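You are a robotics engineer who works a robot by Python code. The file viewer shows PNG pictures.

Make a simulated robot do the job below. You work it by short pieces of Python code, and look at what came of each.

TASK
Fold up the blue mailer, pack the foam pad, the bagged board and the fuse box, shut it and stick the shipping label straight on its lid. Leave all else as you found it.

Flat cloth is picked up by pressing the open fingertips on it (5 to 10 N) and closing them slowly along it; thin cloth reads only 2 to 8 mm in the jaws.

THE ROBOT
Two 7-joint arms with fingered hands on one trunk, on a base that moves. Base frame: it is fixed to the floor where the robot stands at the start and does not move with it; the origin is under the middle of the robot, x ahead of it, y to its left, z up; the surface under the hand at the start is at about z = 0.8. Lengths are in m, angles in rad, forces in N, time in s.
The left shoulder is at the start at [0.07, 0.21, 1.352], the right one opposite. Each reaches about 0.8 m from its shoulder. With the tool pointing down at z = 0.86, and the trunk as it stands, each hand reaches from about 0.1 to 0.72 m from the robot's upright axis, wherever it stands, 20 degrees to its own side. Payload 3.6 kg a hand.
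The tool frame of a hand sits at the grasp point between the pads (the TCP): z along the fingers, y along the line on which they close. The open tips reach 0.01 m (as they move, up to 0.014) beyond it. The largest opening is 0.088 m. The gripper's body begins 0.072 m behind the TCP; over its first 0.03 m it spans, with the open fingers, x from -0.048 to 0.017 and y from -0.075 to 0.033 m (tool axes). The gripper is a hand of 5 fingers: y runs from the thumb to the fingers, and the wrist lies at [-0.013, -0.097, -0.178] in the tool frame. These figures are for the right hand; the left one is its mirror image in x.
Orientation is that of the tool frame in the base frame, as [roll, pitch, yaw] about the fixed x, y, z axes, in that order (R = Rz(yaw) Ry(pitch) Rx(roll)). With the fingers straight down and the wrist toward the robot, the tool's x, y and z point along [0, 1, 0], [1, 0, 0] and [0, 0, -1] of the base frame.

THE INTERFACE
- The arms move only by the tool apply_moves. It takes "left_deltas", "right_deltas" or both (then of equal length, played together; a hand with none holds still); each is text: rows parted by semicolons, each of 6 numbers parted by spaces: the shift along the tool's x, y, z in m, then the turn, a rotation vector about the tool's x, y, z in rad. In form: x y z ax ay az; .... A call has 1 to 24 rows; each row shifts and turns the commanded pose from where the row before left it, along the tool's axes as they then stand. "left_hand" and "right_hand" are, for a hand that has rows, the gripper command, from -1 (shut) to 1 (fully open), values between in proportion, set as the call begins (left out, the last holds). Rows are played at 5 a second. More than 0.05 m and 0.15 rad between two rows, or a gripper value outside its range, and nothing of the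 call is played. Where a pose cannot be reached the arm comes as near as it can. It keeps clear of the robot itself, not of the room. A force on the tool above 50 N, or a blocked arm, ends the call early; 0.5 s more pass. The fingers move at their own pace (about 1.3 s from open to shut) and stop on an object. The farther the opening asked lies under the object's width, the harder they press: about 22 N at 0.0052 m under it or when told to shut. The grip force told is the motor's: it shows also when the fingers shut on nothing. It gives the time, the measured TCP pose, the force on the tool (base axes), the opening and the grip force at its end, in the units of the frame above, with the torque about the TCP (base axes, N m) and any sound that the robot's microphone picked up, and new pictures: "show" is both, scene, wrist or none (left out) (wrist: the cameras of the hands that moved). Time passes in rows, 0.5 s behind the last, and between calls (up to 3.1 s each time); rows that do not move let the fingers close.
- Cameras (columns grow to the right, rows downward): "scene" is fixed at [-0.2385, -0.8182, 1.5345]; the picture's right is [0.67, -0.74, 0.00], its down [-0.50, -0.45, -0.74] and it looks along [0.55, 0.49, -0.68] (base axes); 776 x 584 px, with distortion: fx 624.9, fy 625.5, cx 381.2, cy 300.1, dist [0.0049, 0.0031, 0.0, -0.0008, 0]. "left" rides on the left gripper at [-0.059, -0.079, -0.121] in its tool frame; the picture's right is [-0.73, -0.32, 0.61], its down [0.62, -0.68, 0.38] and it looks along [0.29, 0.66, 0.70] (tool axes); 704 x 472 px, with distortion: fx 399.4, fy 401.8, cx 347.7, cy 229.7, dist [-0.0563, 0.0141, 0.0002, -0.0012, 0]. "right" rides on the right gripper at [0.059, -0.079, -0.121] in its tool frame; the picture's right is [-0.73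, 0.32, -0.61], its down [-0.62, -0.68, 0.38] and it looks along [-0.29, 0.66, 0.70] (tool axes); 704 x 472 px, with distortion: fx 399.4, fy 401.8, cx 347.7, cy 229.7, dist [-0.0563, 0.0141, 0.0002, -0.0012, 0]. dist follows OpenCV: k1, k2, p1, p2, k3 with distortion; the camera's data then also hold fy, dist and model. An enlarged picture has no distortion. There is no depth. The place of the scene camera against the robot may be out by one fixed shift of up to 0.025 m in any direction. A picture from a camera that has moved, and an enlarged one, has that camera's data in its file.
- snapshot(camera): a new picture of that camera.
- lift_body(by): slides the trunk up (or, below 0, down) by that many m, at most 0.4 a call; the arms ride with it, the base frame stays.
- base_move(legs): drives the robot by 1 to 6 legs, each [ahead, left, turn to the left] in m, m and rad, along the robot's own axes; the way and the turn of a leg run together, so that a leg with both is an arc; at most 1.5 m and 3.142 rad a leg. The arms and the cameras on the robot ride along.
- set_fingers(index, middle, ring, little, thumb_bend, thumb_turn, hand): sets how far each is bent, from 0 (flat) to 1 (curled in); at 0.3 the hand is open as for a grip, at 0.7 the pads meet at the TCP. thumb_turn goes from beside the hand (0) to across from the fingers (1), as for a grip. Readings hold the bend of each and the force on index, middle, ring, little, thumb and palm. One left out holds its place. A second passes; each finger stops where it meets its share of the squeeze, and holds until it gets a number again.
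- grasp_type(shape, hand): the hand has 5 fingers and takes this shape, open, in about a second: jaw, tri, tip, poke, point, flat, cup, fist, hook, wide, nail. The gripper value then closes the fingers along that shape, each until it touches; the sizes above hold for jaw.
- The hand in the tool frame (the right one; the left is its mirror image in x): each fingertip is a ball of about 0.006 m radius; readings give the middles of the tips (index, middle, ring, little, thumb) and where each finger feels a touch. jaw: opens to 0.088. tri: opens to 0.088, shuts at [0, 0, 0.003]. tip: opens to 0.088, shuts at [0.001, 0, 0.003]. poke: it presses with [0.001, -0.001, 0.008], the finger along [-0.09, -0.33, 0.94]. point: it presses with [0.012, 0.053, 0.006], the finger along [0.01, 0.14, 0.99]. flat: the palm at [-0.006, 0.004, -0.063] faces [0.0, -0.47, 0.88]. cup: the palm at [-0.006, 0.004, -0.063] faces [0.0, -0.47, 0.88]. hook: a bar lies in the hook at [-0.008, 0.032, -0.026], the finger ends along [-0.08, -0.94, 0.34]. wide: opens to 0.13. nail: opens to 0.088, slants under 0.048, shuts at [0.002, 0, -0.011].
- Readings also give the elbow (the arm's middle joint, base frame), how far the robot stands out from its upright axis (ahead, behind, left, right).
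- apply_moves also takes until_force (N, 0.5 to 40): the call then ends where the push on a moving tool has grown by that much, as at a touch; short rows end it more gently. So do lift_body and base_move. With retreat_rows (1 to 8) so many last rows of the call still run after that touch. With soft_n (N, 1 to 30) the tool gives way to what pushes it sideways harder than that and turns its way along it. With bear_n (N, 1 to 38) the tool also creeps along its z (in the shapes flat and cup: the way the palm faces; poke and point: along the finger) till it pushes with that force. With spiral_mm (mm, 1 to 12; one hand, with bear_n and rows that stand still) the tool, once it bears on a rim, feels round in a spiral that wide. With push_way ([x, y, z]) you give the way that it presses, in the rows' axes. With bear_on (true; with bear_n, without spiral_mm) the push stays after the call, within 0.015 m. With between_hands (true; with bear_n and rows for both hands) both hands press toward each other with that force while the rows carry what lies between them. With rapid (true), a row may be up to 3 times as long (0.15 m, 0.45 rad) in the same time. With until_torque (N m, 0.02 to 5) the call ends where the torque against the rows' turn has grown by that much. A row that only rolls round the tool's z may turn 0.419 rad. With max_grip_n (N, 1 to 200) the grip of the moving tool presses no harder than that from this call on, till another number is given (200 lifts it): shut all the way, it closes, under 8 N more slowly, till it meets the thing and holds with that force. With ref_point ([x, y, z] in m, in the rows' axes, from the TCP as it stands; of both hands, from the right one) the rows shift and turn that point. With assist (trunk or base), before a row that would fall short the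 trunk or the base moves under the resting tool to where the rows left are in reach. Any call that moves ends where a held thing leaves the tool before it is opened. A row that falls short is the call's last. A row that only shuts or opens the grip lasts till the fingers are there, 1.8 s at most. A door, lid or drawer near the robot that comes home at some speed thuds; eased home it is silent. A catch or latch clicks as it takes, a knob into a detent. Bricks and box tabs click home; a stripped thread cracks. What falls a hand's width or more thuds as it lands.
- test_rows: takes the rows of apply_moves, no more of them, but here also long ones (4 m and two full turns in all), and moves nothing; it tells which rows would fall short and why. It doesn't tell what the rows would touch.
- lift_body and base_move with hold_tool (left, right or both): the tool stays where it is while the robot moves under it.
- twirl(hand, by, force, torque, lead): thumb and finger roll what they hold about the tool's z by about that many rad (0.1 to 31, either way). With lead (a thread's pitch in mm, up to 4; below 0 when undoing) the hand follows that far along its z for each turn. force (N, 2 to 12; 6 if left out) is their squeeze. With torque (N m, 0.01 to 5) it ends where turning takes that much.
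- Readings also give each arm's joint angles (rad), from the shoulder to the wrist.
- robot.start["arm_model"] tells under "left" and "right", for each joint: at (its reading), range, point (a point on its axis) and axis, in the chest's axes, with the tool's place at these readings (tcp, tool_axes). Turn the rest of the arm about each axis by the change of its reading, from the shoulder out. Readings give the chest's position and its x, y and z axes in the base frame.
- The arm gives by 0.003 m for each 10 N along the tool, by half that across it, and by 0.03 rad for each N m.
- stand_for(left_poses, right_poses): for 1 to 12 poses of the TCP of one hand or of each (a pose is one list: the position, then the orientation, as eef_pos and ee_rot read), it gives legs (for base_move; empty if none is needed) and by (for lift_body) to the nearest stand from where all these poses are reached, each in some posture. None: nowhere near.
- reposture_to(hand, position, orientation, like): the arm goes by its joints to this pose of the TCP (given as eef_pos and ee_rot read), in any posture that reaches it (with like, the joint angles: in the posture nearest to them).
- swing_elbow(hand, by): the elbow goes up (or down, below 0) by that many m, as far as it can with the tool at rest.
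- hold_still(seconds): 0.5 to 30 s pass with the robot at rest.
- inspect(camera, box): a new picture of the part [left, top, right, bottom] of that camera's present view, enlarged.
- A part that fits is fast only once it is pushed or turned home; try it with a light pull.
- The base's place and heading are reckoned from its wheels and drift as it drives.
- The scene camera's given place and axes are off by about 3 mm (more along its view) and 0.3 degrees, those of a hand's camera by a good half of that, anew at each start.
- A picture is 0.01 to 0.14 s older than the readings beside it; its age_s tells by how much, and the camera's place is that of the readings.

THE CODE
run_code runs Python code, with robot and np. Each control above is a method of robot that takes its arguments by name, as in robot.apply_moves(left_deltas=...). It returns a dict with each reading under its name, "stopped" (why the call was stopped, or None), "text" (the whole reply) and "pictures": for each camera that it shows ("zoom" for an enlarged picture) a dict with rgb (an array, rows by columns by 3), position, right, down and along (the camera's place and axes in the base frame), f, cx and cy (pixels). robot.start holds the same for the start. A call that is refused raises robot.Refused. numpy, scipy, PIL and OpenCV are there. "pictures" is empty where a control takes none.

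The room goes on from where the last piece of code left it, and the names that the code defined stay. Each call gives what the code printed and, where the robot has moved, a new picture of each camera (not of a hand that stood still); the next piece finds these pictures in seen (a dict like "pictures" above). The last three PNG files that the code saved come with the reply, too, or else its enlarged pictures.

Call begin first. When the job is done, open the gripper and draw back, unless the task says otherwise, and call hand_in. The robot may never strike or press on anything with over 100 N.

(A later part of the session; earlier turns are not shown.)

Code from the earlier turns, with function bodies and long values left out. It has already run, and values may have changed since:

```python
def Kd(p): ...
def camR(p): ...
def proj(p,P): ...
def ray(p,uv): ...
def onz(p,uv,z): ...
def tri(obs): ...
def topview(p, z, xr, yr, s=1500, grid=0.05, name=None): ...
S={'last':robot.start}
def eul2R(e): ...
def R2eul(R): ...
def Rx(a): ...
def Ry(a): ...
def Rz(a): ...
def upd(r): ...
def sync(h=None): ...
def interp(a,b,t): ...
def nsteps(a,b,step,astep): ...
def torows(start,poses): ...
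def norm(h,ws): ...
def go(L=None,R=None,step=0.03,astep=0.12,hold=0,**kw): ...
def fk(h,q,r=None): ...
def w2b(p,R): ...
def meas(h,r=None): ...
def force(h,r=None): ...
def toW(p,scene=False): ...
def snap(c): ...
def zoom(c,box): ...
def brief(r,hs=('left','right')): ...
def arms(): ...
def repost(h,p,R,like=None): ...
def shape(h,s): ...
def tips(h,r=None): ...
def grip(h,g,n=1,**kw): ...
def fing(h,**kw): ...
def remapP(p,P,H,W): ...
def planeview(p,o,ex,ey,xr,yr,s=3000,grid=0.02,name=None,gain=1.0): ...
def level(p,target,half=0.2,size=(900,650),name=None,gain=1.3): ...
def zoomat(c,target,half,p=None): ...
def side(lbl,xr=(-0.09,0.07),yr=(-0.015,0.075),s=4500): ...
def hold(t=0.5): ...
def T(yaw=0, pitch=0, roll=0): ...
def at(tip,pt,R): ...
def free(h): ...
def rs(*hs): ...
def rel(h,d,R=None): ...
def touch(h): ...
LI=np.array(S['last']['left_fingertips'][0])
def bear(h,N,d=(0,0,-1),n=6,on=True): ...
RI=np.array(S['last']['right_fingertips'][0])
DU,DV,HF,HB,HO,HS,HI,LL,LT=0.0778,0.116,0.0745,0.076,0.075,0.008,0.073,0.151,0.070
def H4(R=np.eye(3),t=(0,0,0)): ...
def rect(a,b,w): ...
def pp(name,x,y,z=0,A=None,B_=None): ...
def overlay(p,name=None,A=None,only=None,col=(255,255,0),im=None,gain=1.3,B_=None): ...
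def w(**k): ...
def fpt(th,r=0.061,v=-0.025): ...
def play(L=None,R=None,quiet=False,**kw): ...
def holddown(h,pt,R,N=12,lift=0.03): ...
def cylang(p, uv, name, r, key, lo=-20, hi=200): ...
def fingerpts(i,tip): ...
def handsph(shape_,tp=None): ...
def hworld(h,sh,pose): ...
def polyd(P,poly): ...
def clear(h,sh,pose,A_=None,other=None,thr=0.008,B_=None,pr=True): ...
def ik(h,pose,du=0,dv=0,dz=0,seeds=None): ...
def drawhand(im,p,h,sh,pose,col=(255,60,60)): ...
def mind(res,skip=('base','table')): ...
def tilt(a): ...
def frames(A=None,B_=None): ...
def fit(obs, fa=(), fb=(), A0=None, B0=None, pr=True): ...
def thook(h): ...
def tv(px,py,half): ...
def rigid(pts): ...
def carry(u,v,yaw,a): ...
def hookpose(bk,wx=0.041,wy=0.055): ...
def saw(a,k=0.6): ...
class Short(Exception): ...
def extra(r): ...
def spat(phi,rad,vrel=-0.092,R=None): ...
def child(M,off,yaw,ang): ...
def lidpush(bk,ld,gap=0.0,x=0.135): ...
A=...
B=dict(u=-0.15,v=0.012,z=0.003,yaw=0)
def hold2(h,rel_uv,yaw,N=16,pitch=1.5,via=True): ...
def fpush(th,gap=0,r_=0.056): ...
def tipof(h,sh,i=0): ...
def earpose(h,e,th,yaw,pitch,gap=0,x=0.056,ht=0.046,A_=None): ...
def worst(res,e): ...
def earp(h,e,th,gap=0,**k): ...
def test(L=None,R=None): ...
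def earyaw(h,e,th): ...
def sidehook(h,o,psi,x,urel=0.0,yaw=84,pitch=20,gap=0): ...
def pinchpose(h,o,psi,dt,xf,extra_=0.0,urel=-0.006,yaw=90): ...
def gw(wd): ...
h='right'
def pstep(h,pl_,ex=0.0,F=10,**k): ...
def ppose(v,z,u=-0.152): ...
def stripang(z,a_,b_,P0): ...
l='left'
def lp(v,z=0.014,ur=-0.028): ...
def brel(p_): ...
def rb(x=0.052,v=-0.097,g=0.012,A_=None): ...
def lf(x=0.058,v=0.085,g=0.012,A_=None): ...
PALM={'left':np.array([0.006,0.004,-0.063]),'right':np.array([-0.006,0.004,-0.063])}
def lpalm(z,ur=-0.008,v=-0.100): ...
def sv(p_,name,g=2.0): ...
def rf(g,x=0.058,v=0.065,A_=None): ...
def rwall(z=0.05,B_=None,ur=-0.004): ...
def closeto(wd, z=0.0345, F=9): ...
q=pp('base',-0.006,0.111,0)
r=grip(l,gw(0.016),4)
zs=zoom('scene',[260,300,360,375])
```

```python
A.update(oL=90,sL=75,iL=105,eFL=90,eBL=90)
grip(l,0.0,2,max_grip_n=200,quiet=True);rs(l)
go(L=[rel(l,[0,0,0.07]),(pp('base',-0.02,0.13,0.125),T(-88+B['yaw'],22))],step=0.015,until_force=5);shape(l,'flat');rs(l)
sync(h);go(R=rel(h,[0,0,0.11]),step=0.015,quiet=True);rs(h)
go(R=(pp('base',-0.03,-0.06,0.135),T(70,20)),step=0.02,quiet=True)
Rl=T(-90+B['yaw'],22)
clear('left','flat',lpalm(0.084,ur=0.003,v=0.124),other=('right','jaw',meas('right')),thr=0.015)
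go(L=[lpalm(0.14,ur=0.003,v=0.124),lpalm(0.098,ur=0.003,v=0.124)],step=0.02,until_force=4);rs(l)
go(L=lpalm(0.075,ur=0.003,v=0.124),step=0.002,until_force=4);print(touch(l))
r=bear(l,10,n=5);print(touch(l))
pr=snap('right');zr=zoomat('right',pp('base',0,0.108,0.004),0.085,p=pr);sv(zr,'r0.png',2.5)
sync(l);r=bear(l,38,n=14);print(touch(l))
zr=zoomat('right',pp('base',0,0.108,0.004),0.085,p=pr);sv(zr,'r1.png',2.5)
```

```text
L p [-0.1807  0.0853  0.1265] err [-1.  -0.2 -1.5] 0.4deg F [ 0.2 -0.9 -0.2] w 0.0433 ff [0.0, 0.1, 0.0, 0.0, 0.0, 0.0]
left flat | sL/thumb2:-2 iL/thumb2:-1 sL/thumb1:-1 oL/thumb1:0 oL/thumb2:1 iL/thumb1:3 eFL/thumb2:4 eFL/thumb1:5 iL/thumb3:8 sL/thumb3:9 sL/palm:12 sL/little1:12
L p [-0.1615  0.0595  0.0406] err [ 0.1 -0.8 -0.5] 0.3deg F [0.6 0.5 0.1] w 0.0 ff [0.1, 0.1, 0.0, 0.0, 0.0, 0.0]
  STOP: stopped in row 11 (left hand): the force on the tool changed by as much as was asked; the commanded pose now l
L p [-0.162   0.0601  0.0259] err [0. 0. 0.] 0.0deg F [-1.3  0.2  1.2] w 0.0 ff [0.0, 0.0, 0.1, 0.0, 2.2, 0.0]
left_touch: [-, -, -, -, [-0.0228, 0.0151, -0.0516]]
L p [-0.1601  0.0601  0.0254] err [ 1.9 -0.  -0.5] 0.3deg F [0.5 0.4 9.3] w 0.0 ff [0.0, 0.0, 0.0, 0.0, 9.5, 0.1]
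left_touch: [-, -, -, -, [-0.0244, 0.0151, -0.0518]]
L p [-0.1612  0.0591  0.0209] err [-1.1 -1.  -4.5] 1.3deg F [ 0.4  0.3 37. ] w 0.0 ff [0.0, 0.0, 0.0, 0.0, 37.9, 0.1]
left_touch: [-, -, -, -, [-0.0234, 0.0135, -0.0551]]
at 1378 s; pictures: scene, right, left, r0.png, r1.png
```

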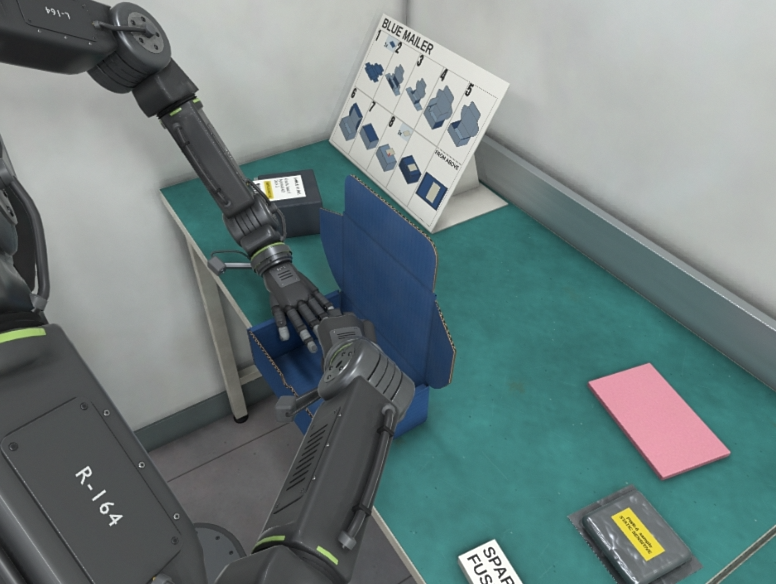

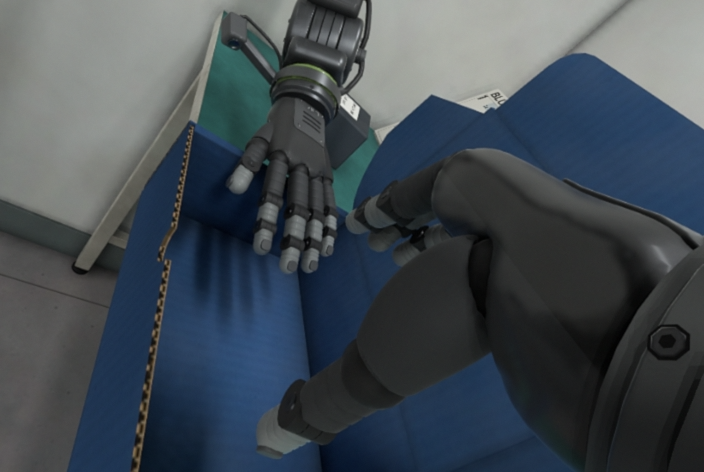

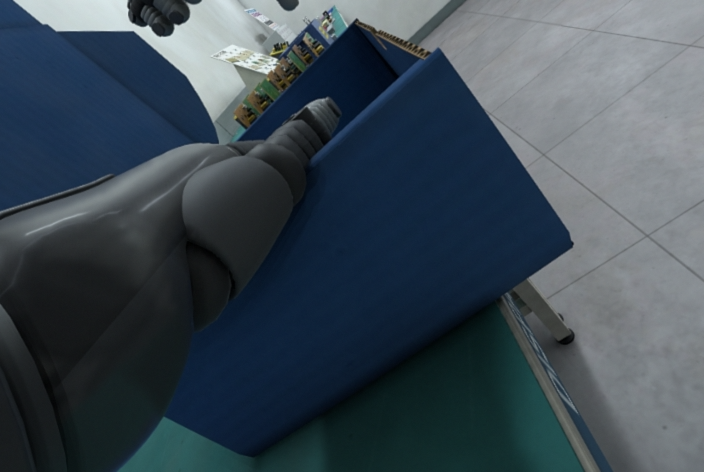

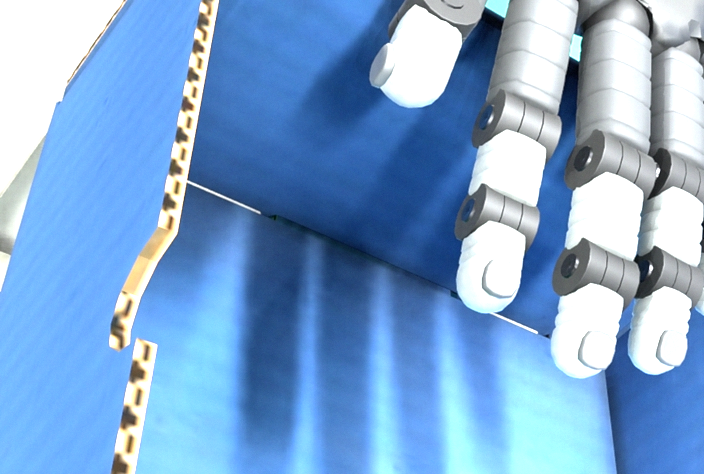

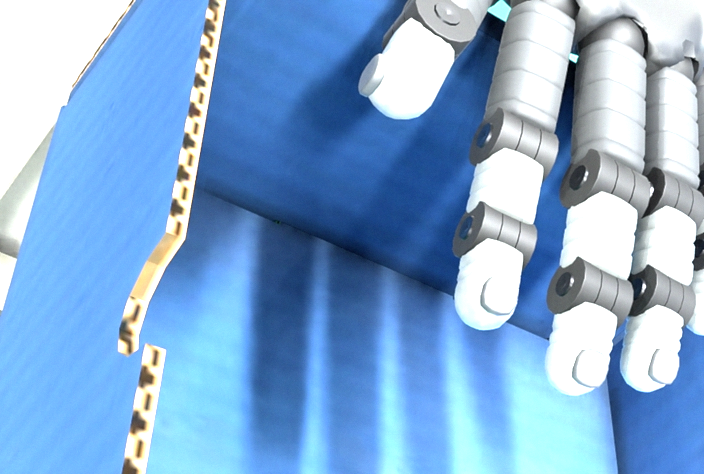

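```python
sync(l);go(L=rel(l,[0,0,0.03]),step=0.004,quiet=True);rs(l)
go(L=(pp('base',-0.03,0.07,0.125),T(-78,22)),R=(pp('base',-0.03,-0.13,0.14),T(88+B['yaw'],22)),step=0.02,until_force=6)
shape(h,'flat');rs()
pr=snap('right');zr=zoomat('right',pp('base',0,0.108,0.004),0.085,p=pr);sv(zr,'r1.png',2.5)
Rr=T(90+B['yaw'],22)
def rpalm(z,ur=0.003,v=-0.122): return at(PALM['right'],pp('base',ur,v,z),Rr)
clear('right','flat',rpalm(0.084),other=('left','flat',meas('left')),thr=0.015)
go(R=[rpalm(0.14),rpalm(0.098)],step=0.02,until_force=4);rs(h)
go(R=rpalm(0.075),step=0.002,until_force=4);print(touch(h))
r=bear(h,10,n=5);print(touch(h))
pl=snap('left');zl=zoomat('left',pp('base',0,-0.108,0.004),0.085,p=pl);sv(zl,'l0.png',2.5)
sync(h);r=bear(h,38,n=14);print(touch(h))
zl=zoomat('left',pp('base',0,-0.108,0.004),0.085,p=pl);sv(zl,'l1.png',2.5)
```

```text
L p [-0.1874  0.0251  0.1288] err [-0.2 -0.1  0.8] 0.3deg F [-0.9 -0.6 -0.6] w 0.0 ff [0.0, 0.1, 0.0, 0.0, 0.0, 0.0]
R p [-0.1794 -0.1758  0.1411] err [-0.1 -1.2 -1.9] 0.4deg F [ 0.3 -0.7 -0.8] w 0.0814 ff [0.1, 0.0, 0.1, 0.0, 0.0, 0.0]
right flat | sR/thumb1:-1 sR/thumb2:-1 iR/thumb2:0 oR/thumb1:0 iR/thumb1:2 oR/thumb2:2 eFR/thumb1:4 eFR/thumb2:5 iR/thumb3:10 sR/thumb3:11 sR/palm:12 iR/palm:13
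R p [-0.1533 -0.1452  0.041 ] err [ 0.2  0.5 -0.1] 0.4deg F [-0.1 -0.  -0.2] w 0.0001 ff [0.0, 0.0, 0.0, 0.0, 0.0, 0.0]
  STOP: stopped in row 12 (right hand): the force on the tool changed by as much as was asked; the commanded pose now 
R p [-0.1524 -0.1444  0.0247] err [0. 0. 0.] 0.0deg F [ 1.  -0.   2.9] w 0.0001 ff [0.1, 0.0, 0.0, 0.0, 2.7, 0.0]
right_touch: [-, -, -, -, [0.0243, 0.013, -0.0519]]
R p [-0.1536 -0.1458  0.0241] err [-1.3 -1.4 -0.6] 0.2deg F [ 0.1 -0.5 10.6] w 0.0001 ff [0.1, 0.0, 0.0, 0.0, 10.5, 0.0]
right_touch: [-, -, -, -, [0.024, 0.0134, -0.0534]]
R p [-0.1534 -0.1459  0.0224] err [ 0.2 -0.1 -1.7] 0.4deg F [-6.1 -2.7 38.4] w 0.0001 ff [0.0, 0.0, 0.0, 0.0, 40.9, 0.0]
right_touch: [-, -, -, -, [0.0223, 0.014, -0.054]]
at 1399 s; pictures: scene, right, left, r1.png, l0.png, l1.png
```

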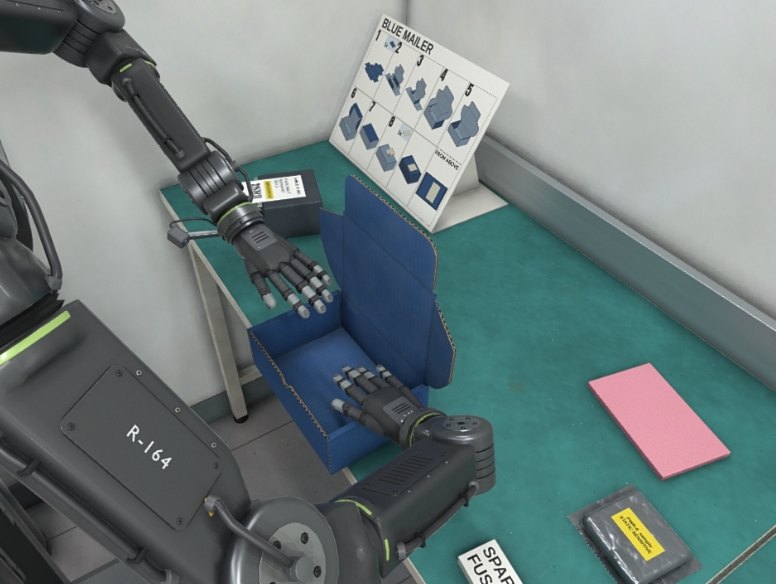

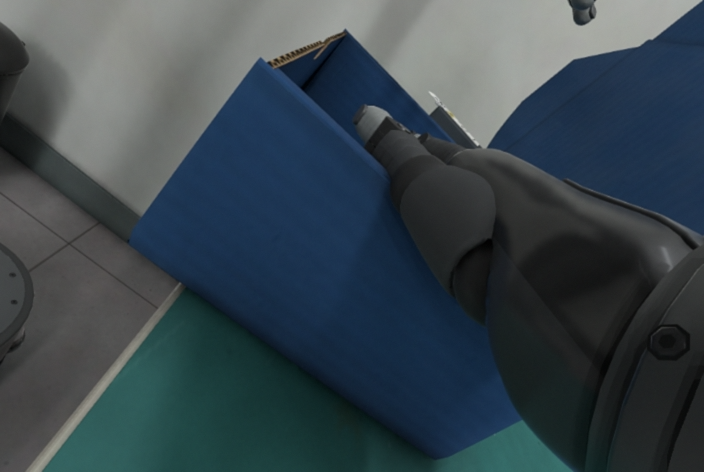

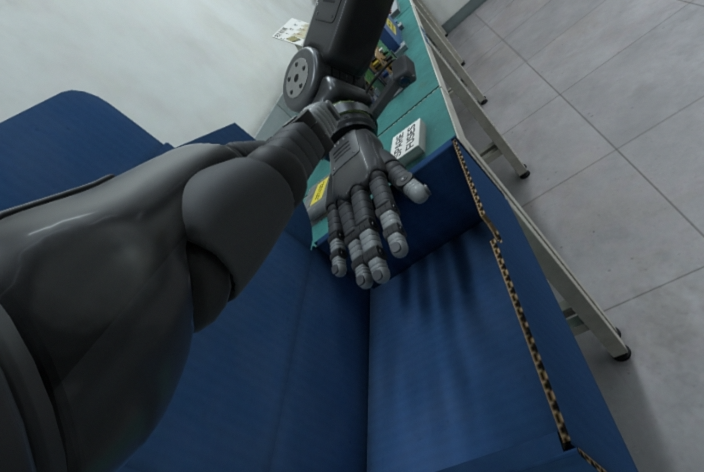

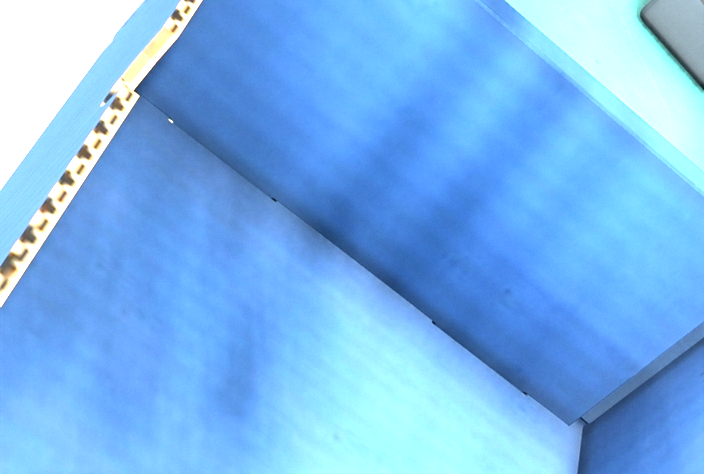

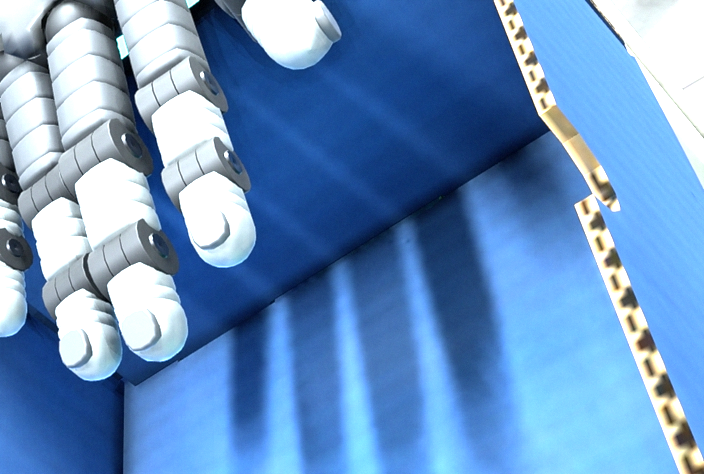

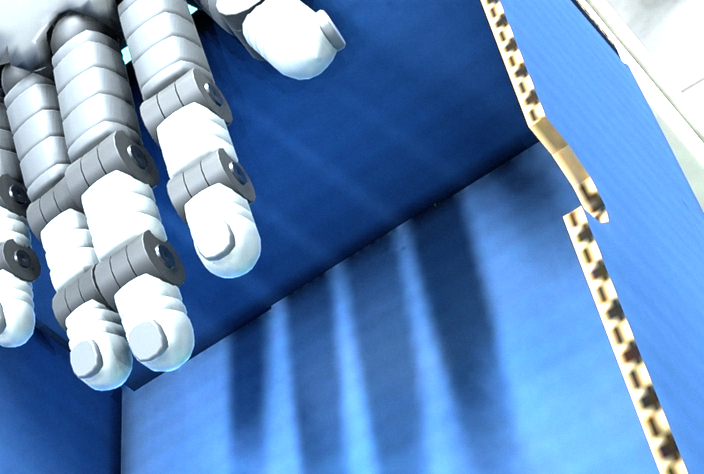

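```python
A.update(sL=88,iL=92,sR=88,iR=92)
sync(h);go(R=rel(h,[0,0,0.04]),step=0.005,quiet=True);rs(h)
go(L=(np.array([-0.25,0.08,0.14]),T(-50,20)),R=(np.array([-0.25,-0.16,0.14]),T(50,20)),step=0.025,quiet=True)
shape(l,'poke');shape(h,'poke');rs()
def fp(hh,v,g,B_=None,z=0.025):
    sg=1 if hh=='left' else -1
    return at(LI if hh=='left' else RI,pp('base',-DU-0.0075-g,v,z,B_=B_),T(-sg*42,32))
for hh,v in((l,0.08),(h,-0.08)): print(ik(hh,fp(hh,v,0.02))[:2],end=' ');clear(hh,'poke',fp(hh,v,0.0),thr=0.01)
go(L=[fp(l,0.08,0.035,z=0.09),fp(l,0.08,0.02)],R=[fp(h,-0.08,0.035,z=0.09),fp(h,-0.08,0.02)],step=0.02,until_force=4);rs();arms()
Bt=dict(B,u=-0.09,v=-0.043,yaw=0)
go(L=[fp(l,0.08,0.0),fp(l,0.08,0.0,Bt)],R=[fp(h,-0.08,0.0),fp(h,-0.08,0.0,Bt)],step=0.006,until_force=5)
B.update(Bt)
go(L=[fp(l,0.08,0.03),fp(l,0.10,0.06,z=0.14)],R=[fp(h,-0.08,0.03),fp(h,-0.10,0.06,z=0.14)],step=0.02,quiet=True)
ps=snap('scene');overlay(ps,'ov.png')
```

```text
(np.float64(0.0), array([-0.14,  0.67, -1.07,  1.79, -1.5 , -0.34,  1.83])) left poke | F/middle2:-7 oL/little2:-7 F/ring2:-7 sL/little1:-7 sL/little2:-7 F/middle1:-7 iL/little1:-5 iL/little2:-5 eFL/little2:-5 oL/little3:-4 oL/little1:-3 F/ring1:-3
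(np.float64(0.0), array([-0.41,  0.75, -0.63,  1.78,  0.31,  0.21,  0.01])) right poke | F/middle2:-7 F/middle1:-7 F/ring2:-7 sR/little1:-7 sR/little2:-7 oR/little2:-7 oR/little1:-5 F/ring1:-5 iR/ring1:-3 iR/little1:-3 iR/little2:-3 iR/ring2:-3
L p [-0.2613  0.0333  0.0325] err [ 0.5 -0.5  2.1] 0.3deg F [-0.5 -1.1  0.4] w 0.0 ff [0.0, 0.0, 0.1, 0.1, 0.0, 0.0]
R p [-0.2578 -0.1303  0.0299] err [-2.  -0.   0.1] 0.3deg F [ 0.5 -0.3  0. ] w 0.0001 ff [0.1, 0.0, 0.1, 0.0, 0.0, 0.0]
left q [-0.443, 0.435, -0.614, 1.792, -0.826, 0.026, 0.881] elbowW [-0.5822  0.3271  0.267 ]
right q [-0.349, 0.813, -0.75, 1.785, 0.74, 0.248, -0.368] elbowW [-0.5407 -0.4156  0.3179]
chestW [-0.5504  0.0016  0.5346] base [-0.2265, -0.2294, -0.266]
L p [-0.1739  0.0374  0.0282] err [ 0.3 -1.2 -2.2] 0.2deg F [-0.4 -1.1  0.1] w 0.0 ff [0.0, 0.1, 0.1, 0.3, 0.0, 0.0]
R p [-0.1726 -0.1249  0.0297] err [ 2.   0.8 -0.1] 0.4deg F [-0.2  0.9 -0.5] w 0.0001 ff [0.0, 0.1, 0.1, 0.1, 0.0, 0.0]
at 1417 s; pictures: scene, right, left, ov.png
```

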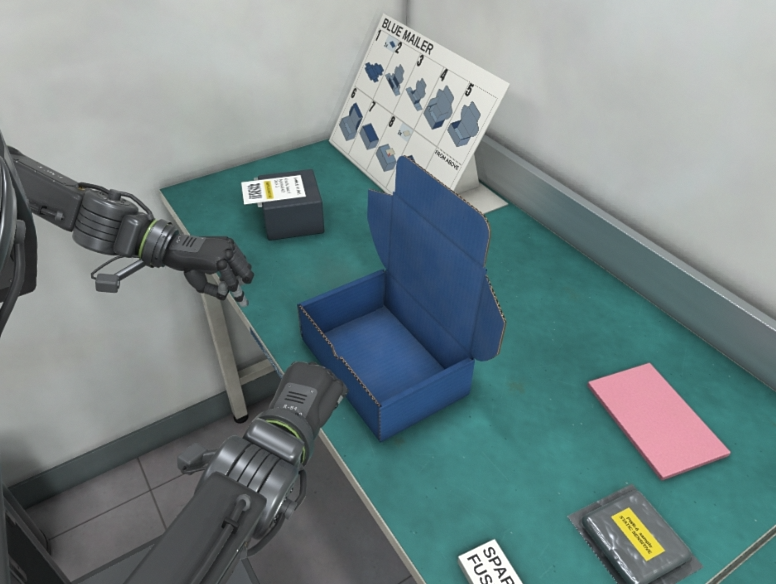

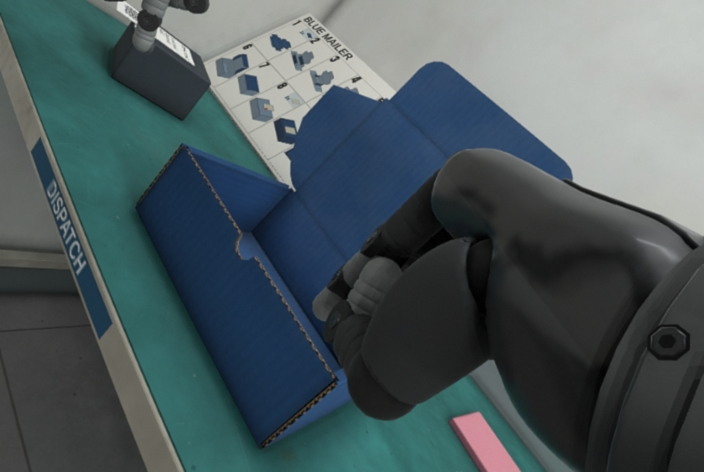

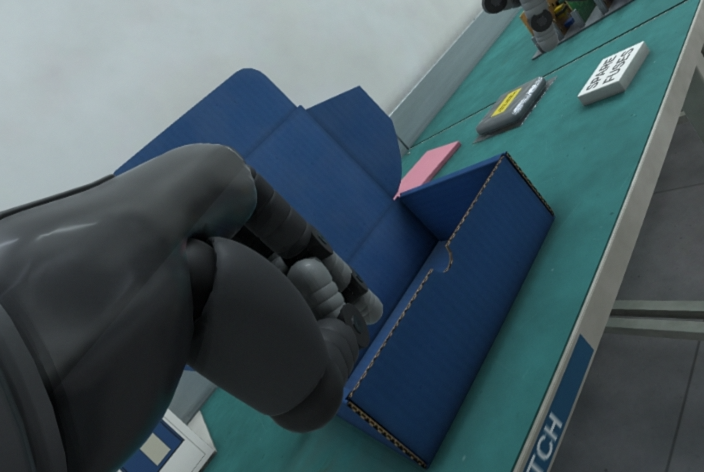

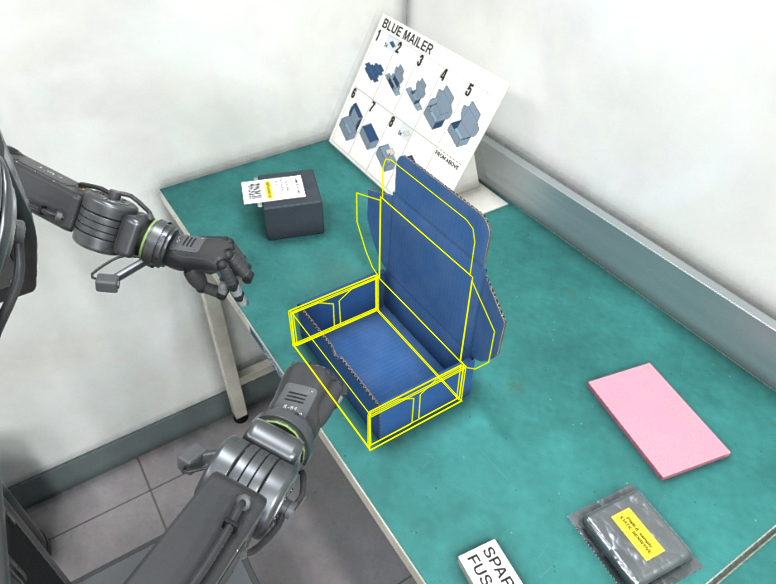

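```python
pl=snap('left');pr=snap('right')
obs=[(pr,'oL',(0,0.0778,-0.003),(135,208)),(pr,'oR',(0,-0.0778,-0.003),(262,448)),(pr,'oL',(0.0765,0.0778,-0.003),(182,143)),(pl,'oR',(0,-0.0778,-0.003),(555,216)),(pl,'oL',(0,0.0778,-0.003),(426,469)),(pl,'oR',(0.0765,-0.0778,-0.003),(506,152))]
a2,b2=fit(obs,[],['u','v','yaw']);B.update(u=b2['u'],v=b2['v'],yaw=b2['yaw'])
a3,_=fit([(pr,'lid',(0.151,0.104),(382,100)),(pl,'lid',(0.151,-0.104),(302,107)),(pr,'tuck',(0.07,0.08),(447,63)),(pl,'tuck',(0.07,-0.08),(240,70))],['lid','tuck'],[]);A.update(lid=a3['lid'])
zf=zoom('scene',[570,345,750,480]);zb=zoom('scene',[550,465,710,584]);sv(zf,'f.png',1);sv(zb,'b.png',1.2)
overlay(ps,'ov.png')
```

```text
{} {'u': np.float64(-0.0694), 'v': np.float64(-0.0385), 'yaw': np.float64(0.2474)} res [-1. -3.  0.  4.  1. -2. -1. -0. -1. -1. -1.  0.]
{'lid': np.float64(-4.2), 'tuck': np.float64(1.3)} {} res [ 7. -4. -2. -1.  4. -3. -3. -0.]
at 1417 s; pictures: f.png, b.png, ov.png
```

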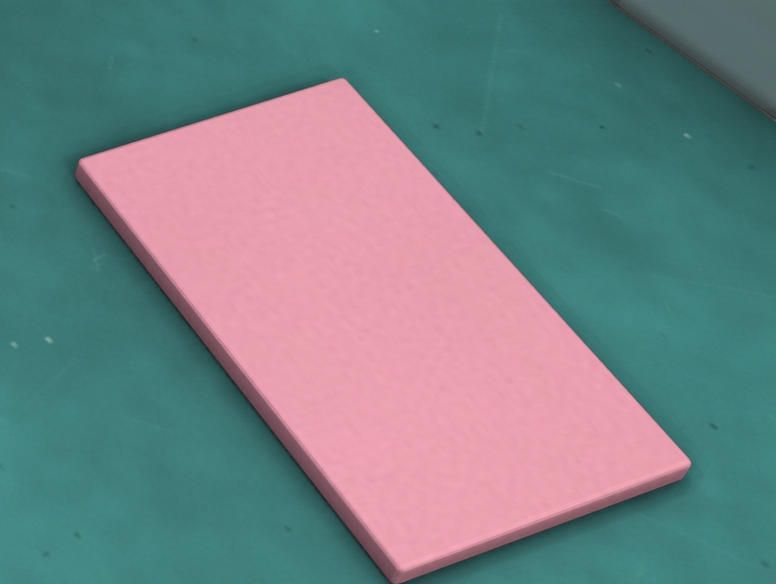

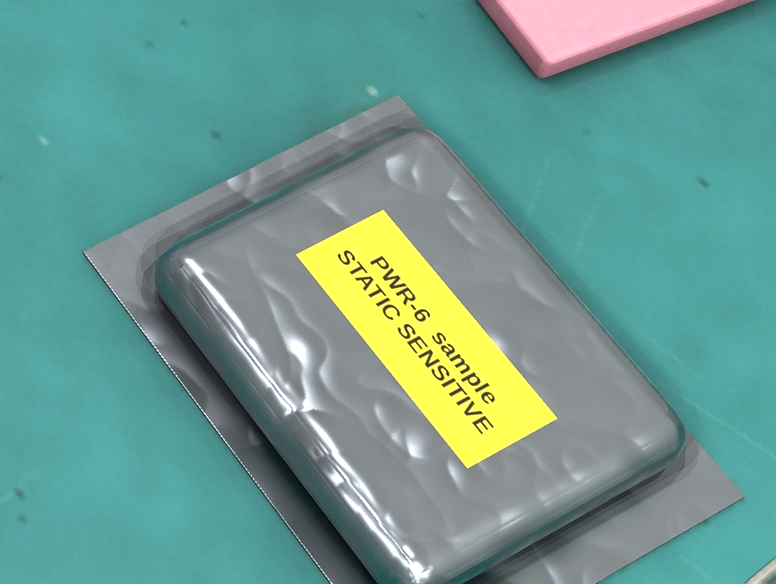

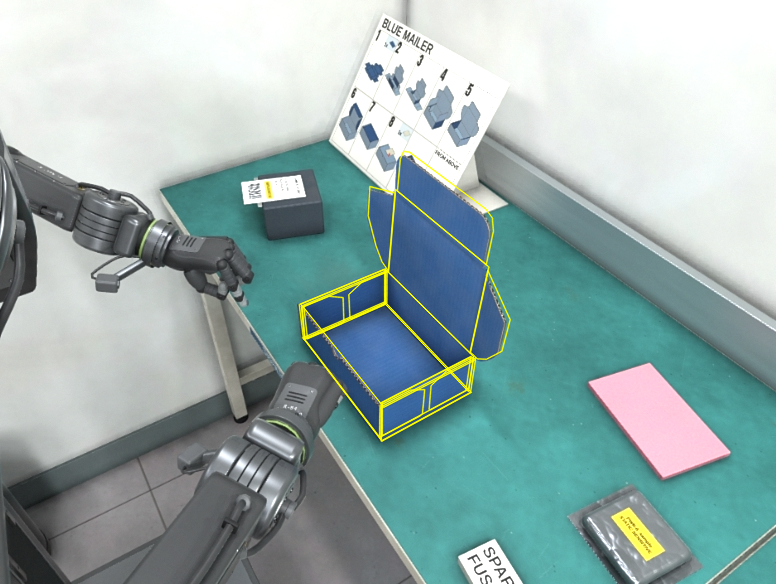

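```python
def quad(p_,uvs,z):
    P=np.array([onz(p_,uv,z)[0] for uv in uvs]);c=P.mean(0)
    e=[np.linalg.norm(P[(i+1)%4]-P[i]) for i in range(4)];an=[np.degrees(np.arctan2(*(P[(i+1)%4]-P[i])[[1,0]])) for i in range(4)]
    print('c',c.round(4),'edges',np.round(e,4),'ang',np.round(an,1));return P
quad(zf,[(80,159),(345,78),(691,462),(400,570)],0.011)
print(onz(zf,(76,177),0),onz(zf,(687,478),0),onz(zf,(80,159),0.011),onz(zf,(691,462),0.011))
print([onz(zb,uv,0.001)[0].round(4) for uv in [(83,251),(399,95),(744,497)]])
quad(zb,[(297,254),(383,210),(556,419),(469,468)],0.02)
for du,dv,dz in [(0.08,-0.15,-0.05),(0.1,-0.15,-0.08),(0.12,-0.15,-0.05),(0.1,-0.1,-0.08)]:
    print(du,dv,dz,[ik('right',P,du=du,dv=dv,dz=dz)[0] for P in [((0.205,-0.33,-0.003),T(-12)),((0.205,-0.33,0.10),T(-12)),((-0.069,-0.039,0.0),T(0)),((-0.069,-0.039,0.13),T(0)),((0.03,-0.44,0.0),T(-15)),((-0.138,-0.38,0.01),T(0))]])
for z in (-0.001,0.005,0.012):
    clear('right','wide',(pp('base',0,0,z),T(0)),thr=0.012)
```

```text
c [ 0.1963 -0.3304  0.011 ] edges [0.1082 0.1671 0.1086 0.1678] ang [ -12.7 -102.7  167.7   77.2]
[[ 0.1639 -0.2366  0.    ]] [[ 0.2347 -0.4242  0.    ]] [[ 0.1621 -0.2368  0.011 ]] [[ 0.2309 -0.4236  0.011 ]]
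[array([-0.0117, -0.3704,  0.001 ]), array([ 0.0912, -0.3833,  0.001 ]), array([ 0.0761, -0.5015,  0.001 ])]
c [ 0.0317 -0.4362  0.02  ] edges [0.0275 0.0596 0.0271 0.0598] ang [ -7.  -97.3 173.4  83. ]
0.08 -0.15 -0.05 [np.float64(0.0), np.float64(0.0), np.float64(0.0), np.float64(0.0), np.float64(0.0), np.float64(0.0)]
0.1 -0.15 -0.08 [np.float64(0.0), np.float64(0.0), np.float64(0.0), np.float64(0.0), np.float64(0.0), np.float64(0.0)]
0.12 -0.15 -0.05 [np.float64(0.0), np.float64(0.0), np.float64(0.0), np.float64(0.0), np.float64(0.0), np.float64(0.0)]
0.1 -0.1 -0.08 [np.float64(0.0), np.float64(0.0), np.float64(0.0), np.float64(0.0), np.float64(0.0), np.float64(0.0)]
right wide | Bk/middle2:0 F/thumb3:0 Bk/middle3:0 base/middle3:1 Bk/index3:1 Bk/index2:1 base/ring3:3 Bk/middle1:3 table/middle3:4 base/index3:4 base/thumb3:5 table/ring3:6
right wide | F/thumb3:-1 Bk/middle2:0 Bk/middle3:0 Bk/index3:1 Bk/index2:1 Bk/middle1:3 base/middle3:7 Bk/ring2:7 Bk/ring3:8 Bk/index1:8 base/ring3:9 table/middle3:10
right wide | F/thumb3:-1 Bk/middle2:0 Bk/middle3:0 Bk/index3:1 Bk/index2:1 Bk/middle1:3 Bk/ring2:7 Bk/ring3:8 Bk/index1:8
at 1417 s; pictures: none, as the robot has not moved
```

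```python
go(L=(np.array([-0.25,0.32,0.22]),T(-35,15)),R=(np.array([-0.20,-0.20,0.22]),T(15,10)),step=0.03,quiet=True);arms()
r=upd(robot.base_move(legs=[[0.09,-0.14,0]]));extra(r)
r=upd(robot.lift_body(by=-0.05));extra(r);sync();brief(r);arms()
shape(h,'wide');grip(h,1.0,2,max_grip_n=200,quiet=True);print(S['last']['right_fingertips'],S['last']['right_grip_width']);rs()
go(R=(np.array([0.16,-0.33,0.13]),T(-12,0)),step=0.03);arms()
```

```text
>> right hand out of reach, approached as far as the arm can: row 9 (row 9: joint 4 at its end (1 is at the shoulder); short by 0.008 m and 0.052 rad)
L p [-0.2482  0.2946  0.2096] err [0. 0. 0.] 0.0deg F [ 0.4  0.1 -1.4] w 0.0 ff [0.0, 0.0, 0.0, 0.0, 0.0, 0.0]
R p [-0.2026 -0.1897  0.2064] err [0. 0. 0.] 0.0deg F [ 0.2  1.2 -0.6] w 0.0001 ff [0.0, 0.1, 0.1, 0.1, 0.1, 0.0]
Traceback (most recent call last):
  File "code184", line 1, in <module>
    go(L=(np.array([-0.25,0.32,0.22]),T(-35,15)),R=(np.array([-0.20,-0.20,0.22]),T(15,10)),step=0.03,quiet=True);arms()
    ~~^^^^^^^^^^^^^^^^^^^^^^^^^^^^^^^^^^^^^^^^^^^^^^^^^^^^^^^^^^^^^^^^^^^^^^^^^^^^^^^^^^^^^^^^^^^^^^^^^^^^^^^^^^
  File "code3", line 78, in go
    return play(PL if L is not None else None,PR if R is not None else None,**kw)
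  File "code31", line 21, in play
    extra(r);i+=24
    ~~~~~^^^
  File "code61", line 7, in extra
    sync();brief(r);raise Short('fell short')
                    ^^^^^^^^^^^^^^^^^^^^^^^^^
Short: fell short
at 1420 s; pictures: scene, right, left
```

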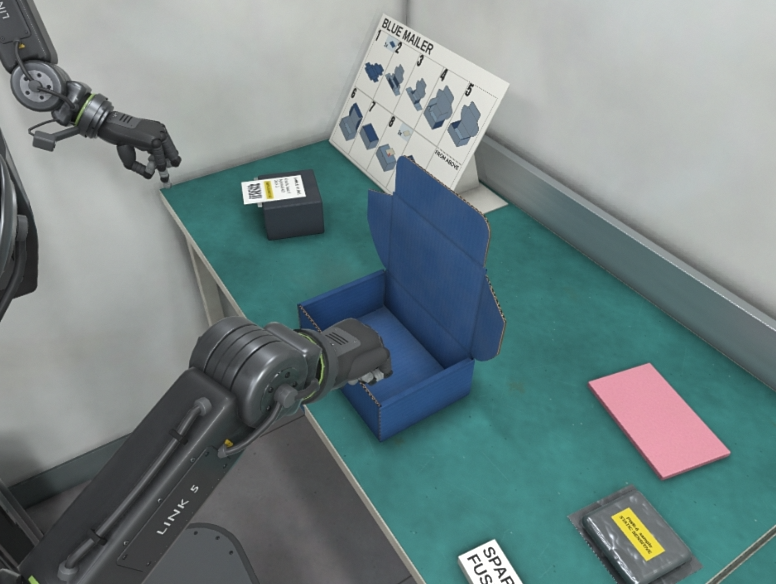

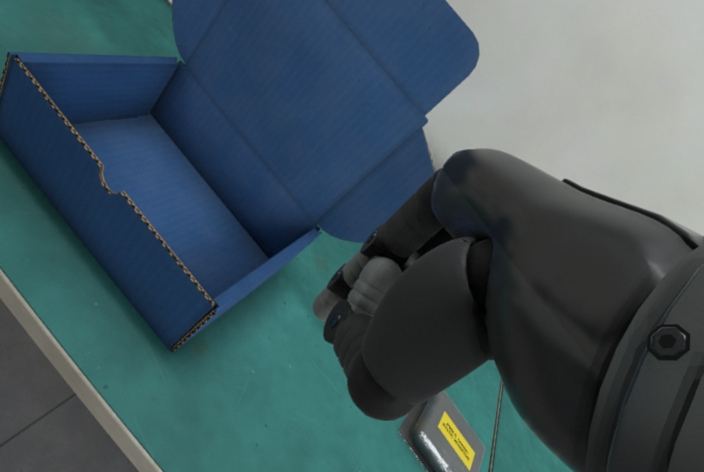

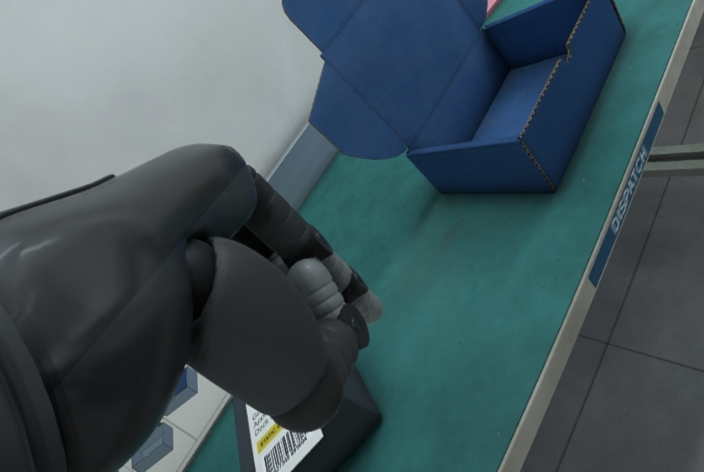

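```python
r=upd(robot.base_move(legs=[[0.09,-0.14,0]]));extra(r)
r=upd(robot.lift_body(by=-0.05));extra(r);sync();brief(r);arms()
shape(h,'wide');grip(h,1.0,2,max_grip_n=200,quiet=True);print(S['last']['right_fingertips'],S['last']['right_grip_width']);rs()
go(R=(np.array([0.17,-0.36,0.12]),T(-12,0)),step=0.03);arms()
```

```text
L p [-0.1575  0.1549  0.1607] err [0. 0. 0.] 0.0deg F [ 1.1 -0.5  0.4] w 0.0 ff [0.1, 0.1, 0.0, 0.0, 0.0, 0.0]
R p [-0.1134 -0.3312  0.1564] err [0. 0. 0.] 0.0deg F [-0.  -0.2 -0.4] w 0.0001 ff [0.0, 0.1, 0.1, 0.0, 0.1, 0.0]
left q [-0.63, 2.063, -0.628, 2.363, -1.375, -0.703, 2.616] elbowW [-0.293   0.3512  0.5771]
right q [-0.527, 0.429, 0.03, 2.515, 0.417, -1.037, 0.014] elbowW [-0.5067 -0.473   0.2296]
chestW [-0.4611 -0.1364  0.4847] base [-0.1801, -0.386, -0.273]
[[0.005, 0.0699, -0.0125], [-0.0086, 0.0713, -0.011], [-0.024, 0.0706, -0.0139], [-0.0386, 0.0662, -0.0326], [0.0006, -0.0711, -0.0127]] 0.1296
R p [ 0.1706 -0.3598  0.1204] err [0.6 0.2 0.4] 0.3deg F [ 0.4 -0.3  0.7] w 0.1296 ff [0.0, 0.0, 0.0, 0.0, 0.0, 0.0]
left q [-0.632, 2.061, -0.632, 2.365, -1.377, -0.707, 2.611] elbowW [-0.2969  0.353   0.5771]
right q [0.553, 0.22, -0.274, 1.372, 0.075, -1.269, 0.44] elbowW [-0.2107 -0.4054  0.2453]
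chestW [-0.4578 -0.1355  0.4851] base [-0.1801, -0.386, -0.273]
at 1428 s; pictures: scene, right, left
```

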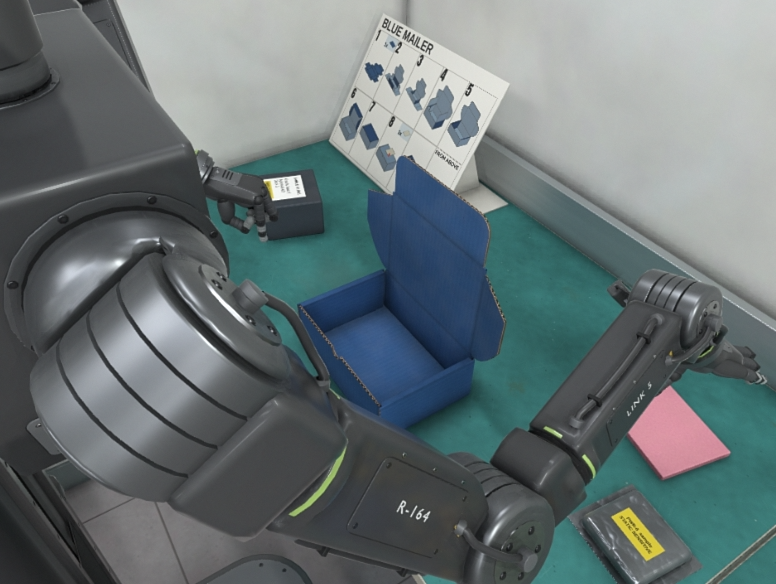

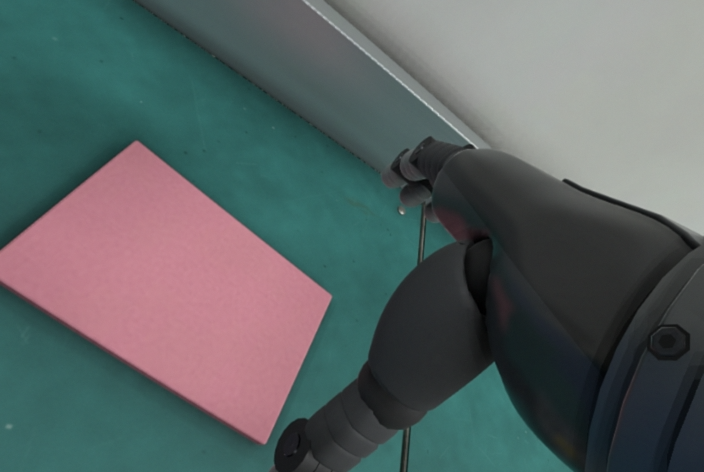

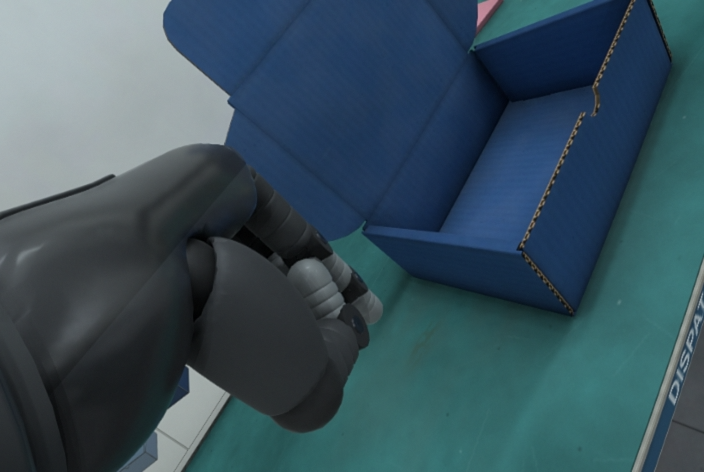

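```python
pr=snap('right');pl=snap('left')
Fq=np.array([onz(pr,uv,0.0115)[0] for uv in [(137,140),(332,296),(264,441)]]);print(Fq.round(4))
e1=Fq[1]-Fq[0];e2=Fq[2]-Fq[1];FC=(Fq[0]+Fq[2])/2;FY=np.degrees(np.arctan2(e1[1],e1[0]))+90
print('foam',FC.round(4),np.linalg.norm(e1),np.linalg.norm(e2),FY,np.degrees(np.arctan2(-e2[1],-e2[0])))
obs=[(pl,'oL',(0,0.0778,-0.003),(573,315)),(pl,'oL',(0,-0.0778,-0.003),(412,276)),(pl,'oR',(0,-0.0778,-0.003),(673,62)),(pl,'oL',(0.0765,0.0778,-0.003),(521,253)),(pl,'oL',(0.0765,-0.0778,-0.003),(362,233))]
a2,b2=fit(obs,[],['u','v','yaw'])
for g in (0.9,0.8,0.7,0.6):
    r=grip(h,g,3,quiet=True);print(g,r['right_grip_width'],r['right_fingertips'])
```

```text
[[ 0.272  -0.2604  0.0115]
 [ 0.2359 -0.4218  0.0115]
 [ 0.1333 -0.3975  0.0115]]
foam [ 0.2026 -0.3289  0.0115] 0.1654307998155637 0.10548525970822033 -12.593209847246584 -13.36058924493997
{} {'u': np.float64(-0.0707), 'v': np.float64(-0.0399), 'yaw': np.float64(0.3874)} res [ 0.  1.  2.  0. -1.  1. -0. -0.  0. -2.]
0.9 0.1244 [[0.0049, 0.0665, -0.0102], [-0.0092, 0.0681, -0.0075], [-0.0232, 0.0679, -0.0117], [-0.0377, 0.0642, -0.0303], [-0.0002, -0.0671, -0.0099]]
0.8 0.1162 [[0.0047, 0.0636, -0.0075], [-0.0086, 0.0641, -0.0053], [-0.0236, 0.0647, -0.0091], [-0.0369, 0.0607, -0.0266], [0.0, -0.0642, -0.0069]]
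0.7 0.1094 [[0.0053, 0.0603, -0.0046], [-0.0091, 0.0607, -0.0029], [-0.0235, 0.0622, -0.0069], [-0.0364, 0.0571, -0.0229], [0.0, -0.0608, -0.0056]]
0.6 0.1033 [[0.0046, 0.0574, -0.0018], [-0.0091, 0.0582, -0.0014], [-0.023, 0.0584, -0.0035], [-0.0354, 0.0532, -0.0197], [0.0005, -0.058, -0.0025]]
at 1434 s; pictures: scene, right
```

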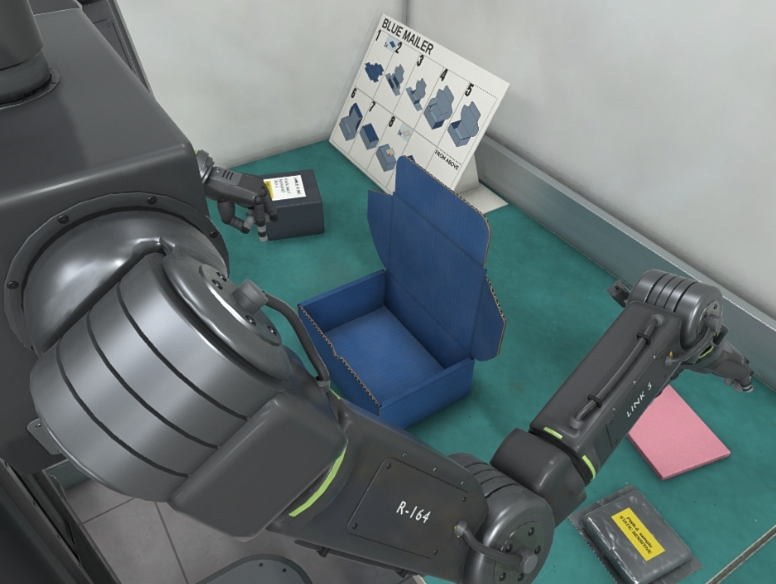

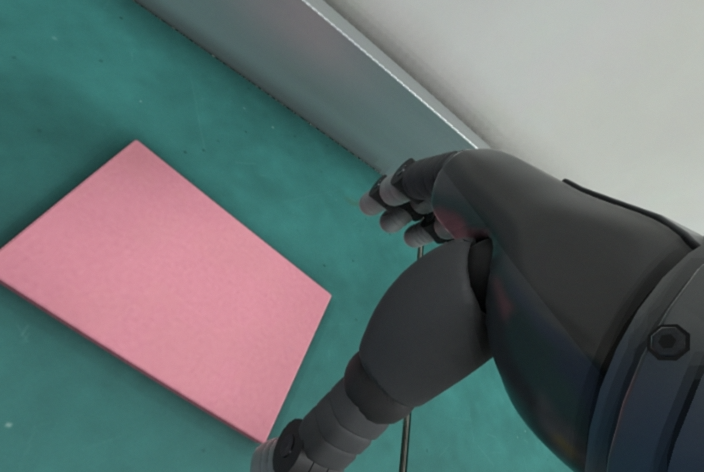

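```python
B.update(u=-0.0702,v=-0.0395,yaw=0.3)
Rf=T(-13,1);c=np.array([0.2015,-0.329,0])+Rf[:,0]*0.003
grip(h,0.95,2,quiet=True)
go(R=[(c+[0,0,0.06],Rf),(c+[0,0,0.022],Rf)],step=0.015);rs(h)
r=go(R=(c+[0,0,0.0035],Rf),step=0.003,until_force=3);print(tips(h))
sv(snap('right'),'r0.png',1.4)
r=grip(h,0.3,10,max_grip_n=7);print(tips(h),touch(h))
```

```text
R p [ 0.2039 -0.3261  0.0223] err [ 1.7 -0.   0.3] 0.1deg F [-0.6 -0.1 -0.4] w 0.126 ff [0.0, 0.0, 0.0, 0.1, 0.1, 0.1]
R p [ 0.2016 -0.3262  0.0026] err [-0.6 -0.1 -0.9] 0.1deg F [ 0.1 -0.2 -0.2] w 0.126 ff [0.0, 0.0, 0.1, 0.0, 0.0, 0.0]
[[ 0.2707 -0.3365  0.0147]
 [ 0.2671 -0.35    0.0143]
 [ 0.2643 -0.3642  0.0162]
 [ 0.2557 -0.3773  0.0342]
 [ 0.1338 -0.3103  0.0124]]
R p [ 0.2003 -0.3262  0.0033] err [-1.9 -0.2 -0.2] 0.1deg F [-2.9  1.1  4.5] w 0.1049 ff [5.6, 3.3, 3.1, 0.0, 14.8, 0.0]
[[ 0.2587 -0.3346  0.0072]
 [ 0.2547 -0.3476  0.0053]
 [ 0.2509 -0.3614  0.008 ]
 [ 0.2383 -0.372   0.0195]
 [ 0.1418 -0.3119  0.0059]] right_touch: [[0.0045, 0.0535, -0.005], [-0.0092, 0.055, -0.0004], [-0.0232, 0.0539, -0.0045], -, [-0.0002, -0.0556, -0.0056]]
at 1442 s; pictures: scene, right, r0.png
```

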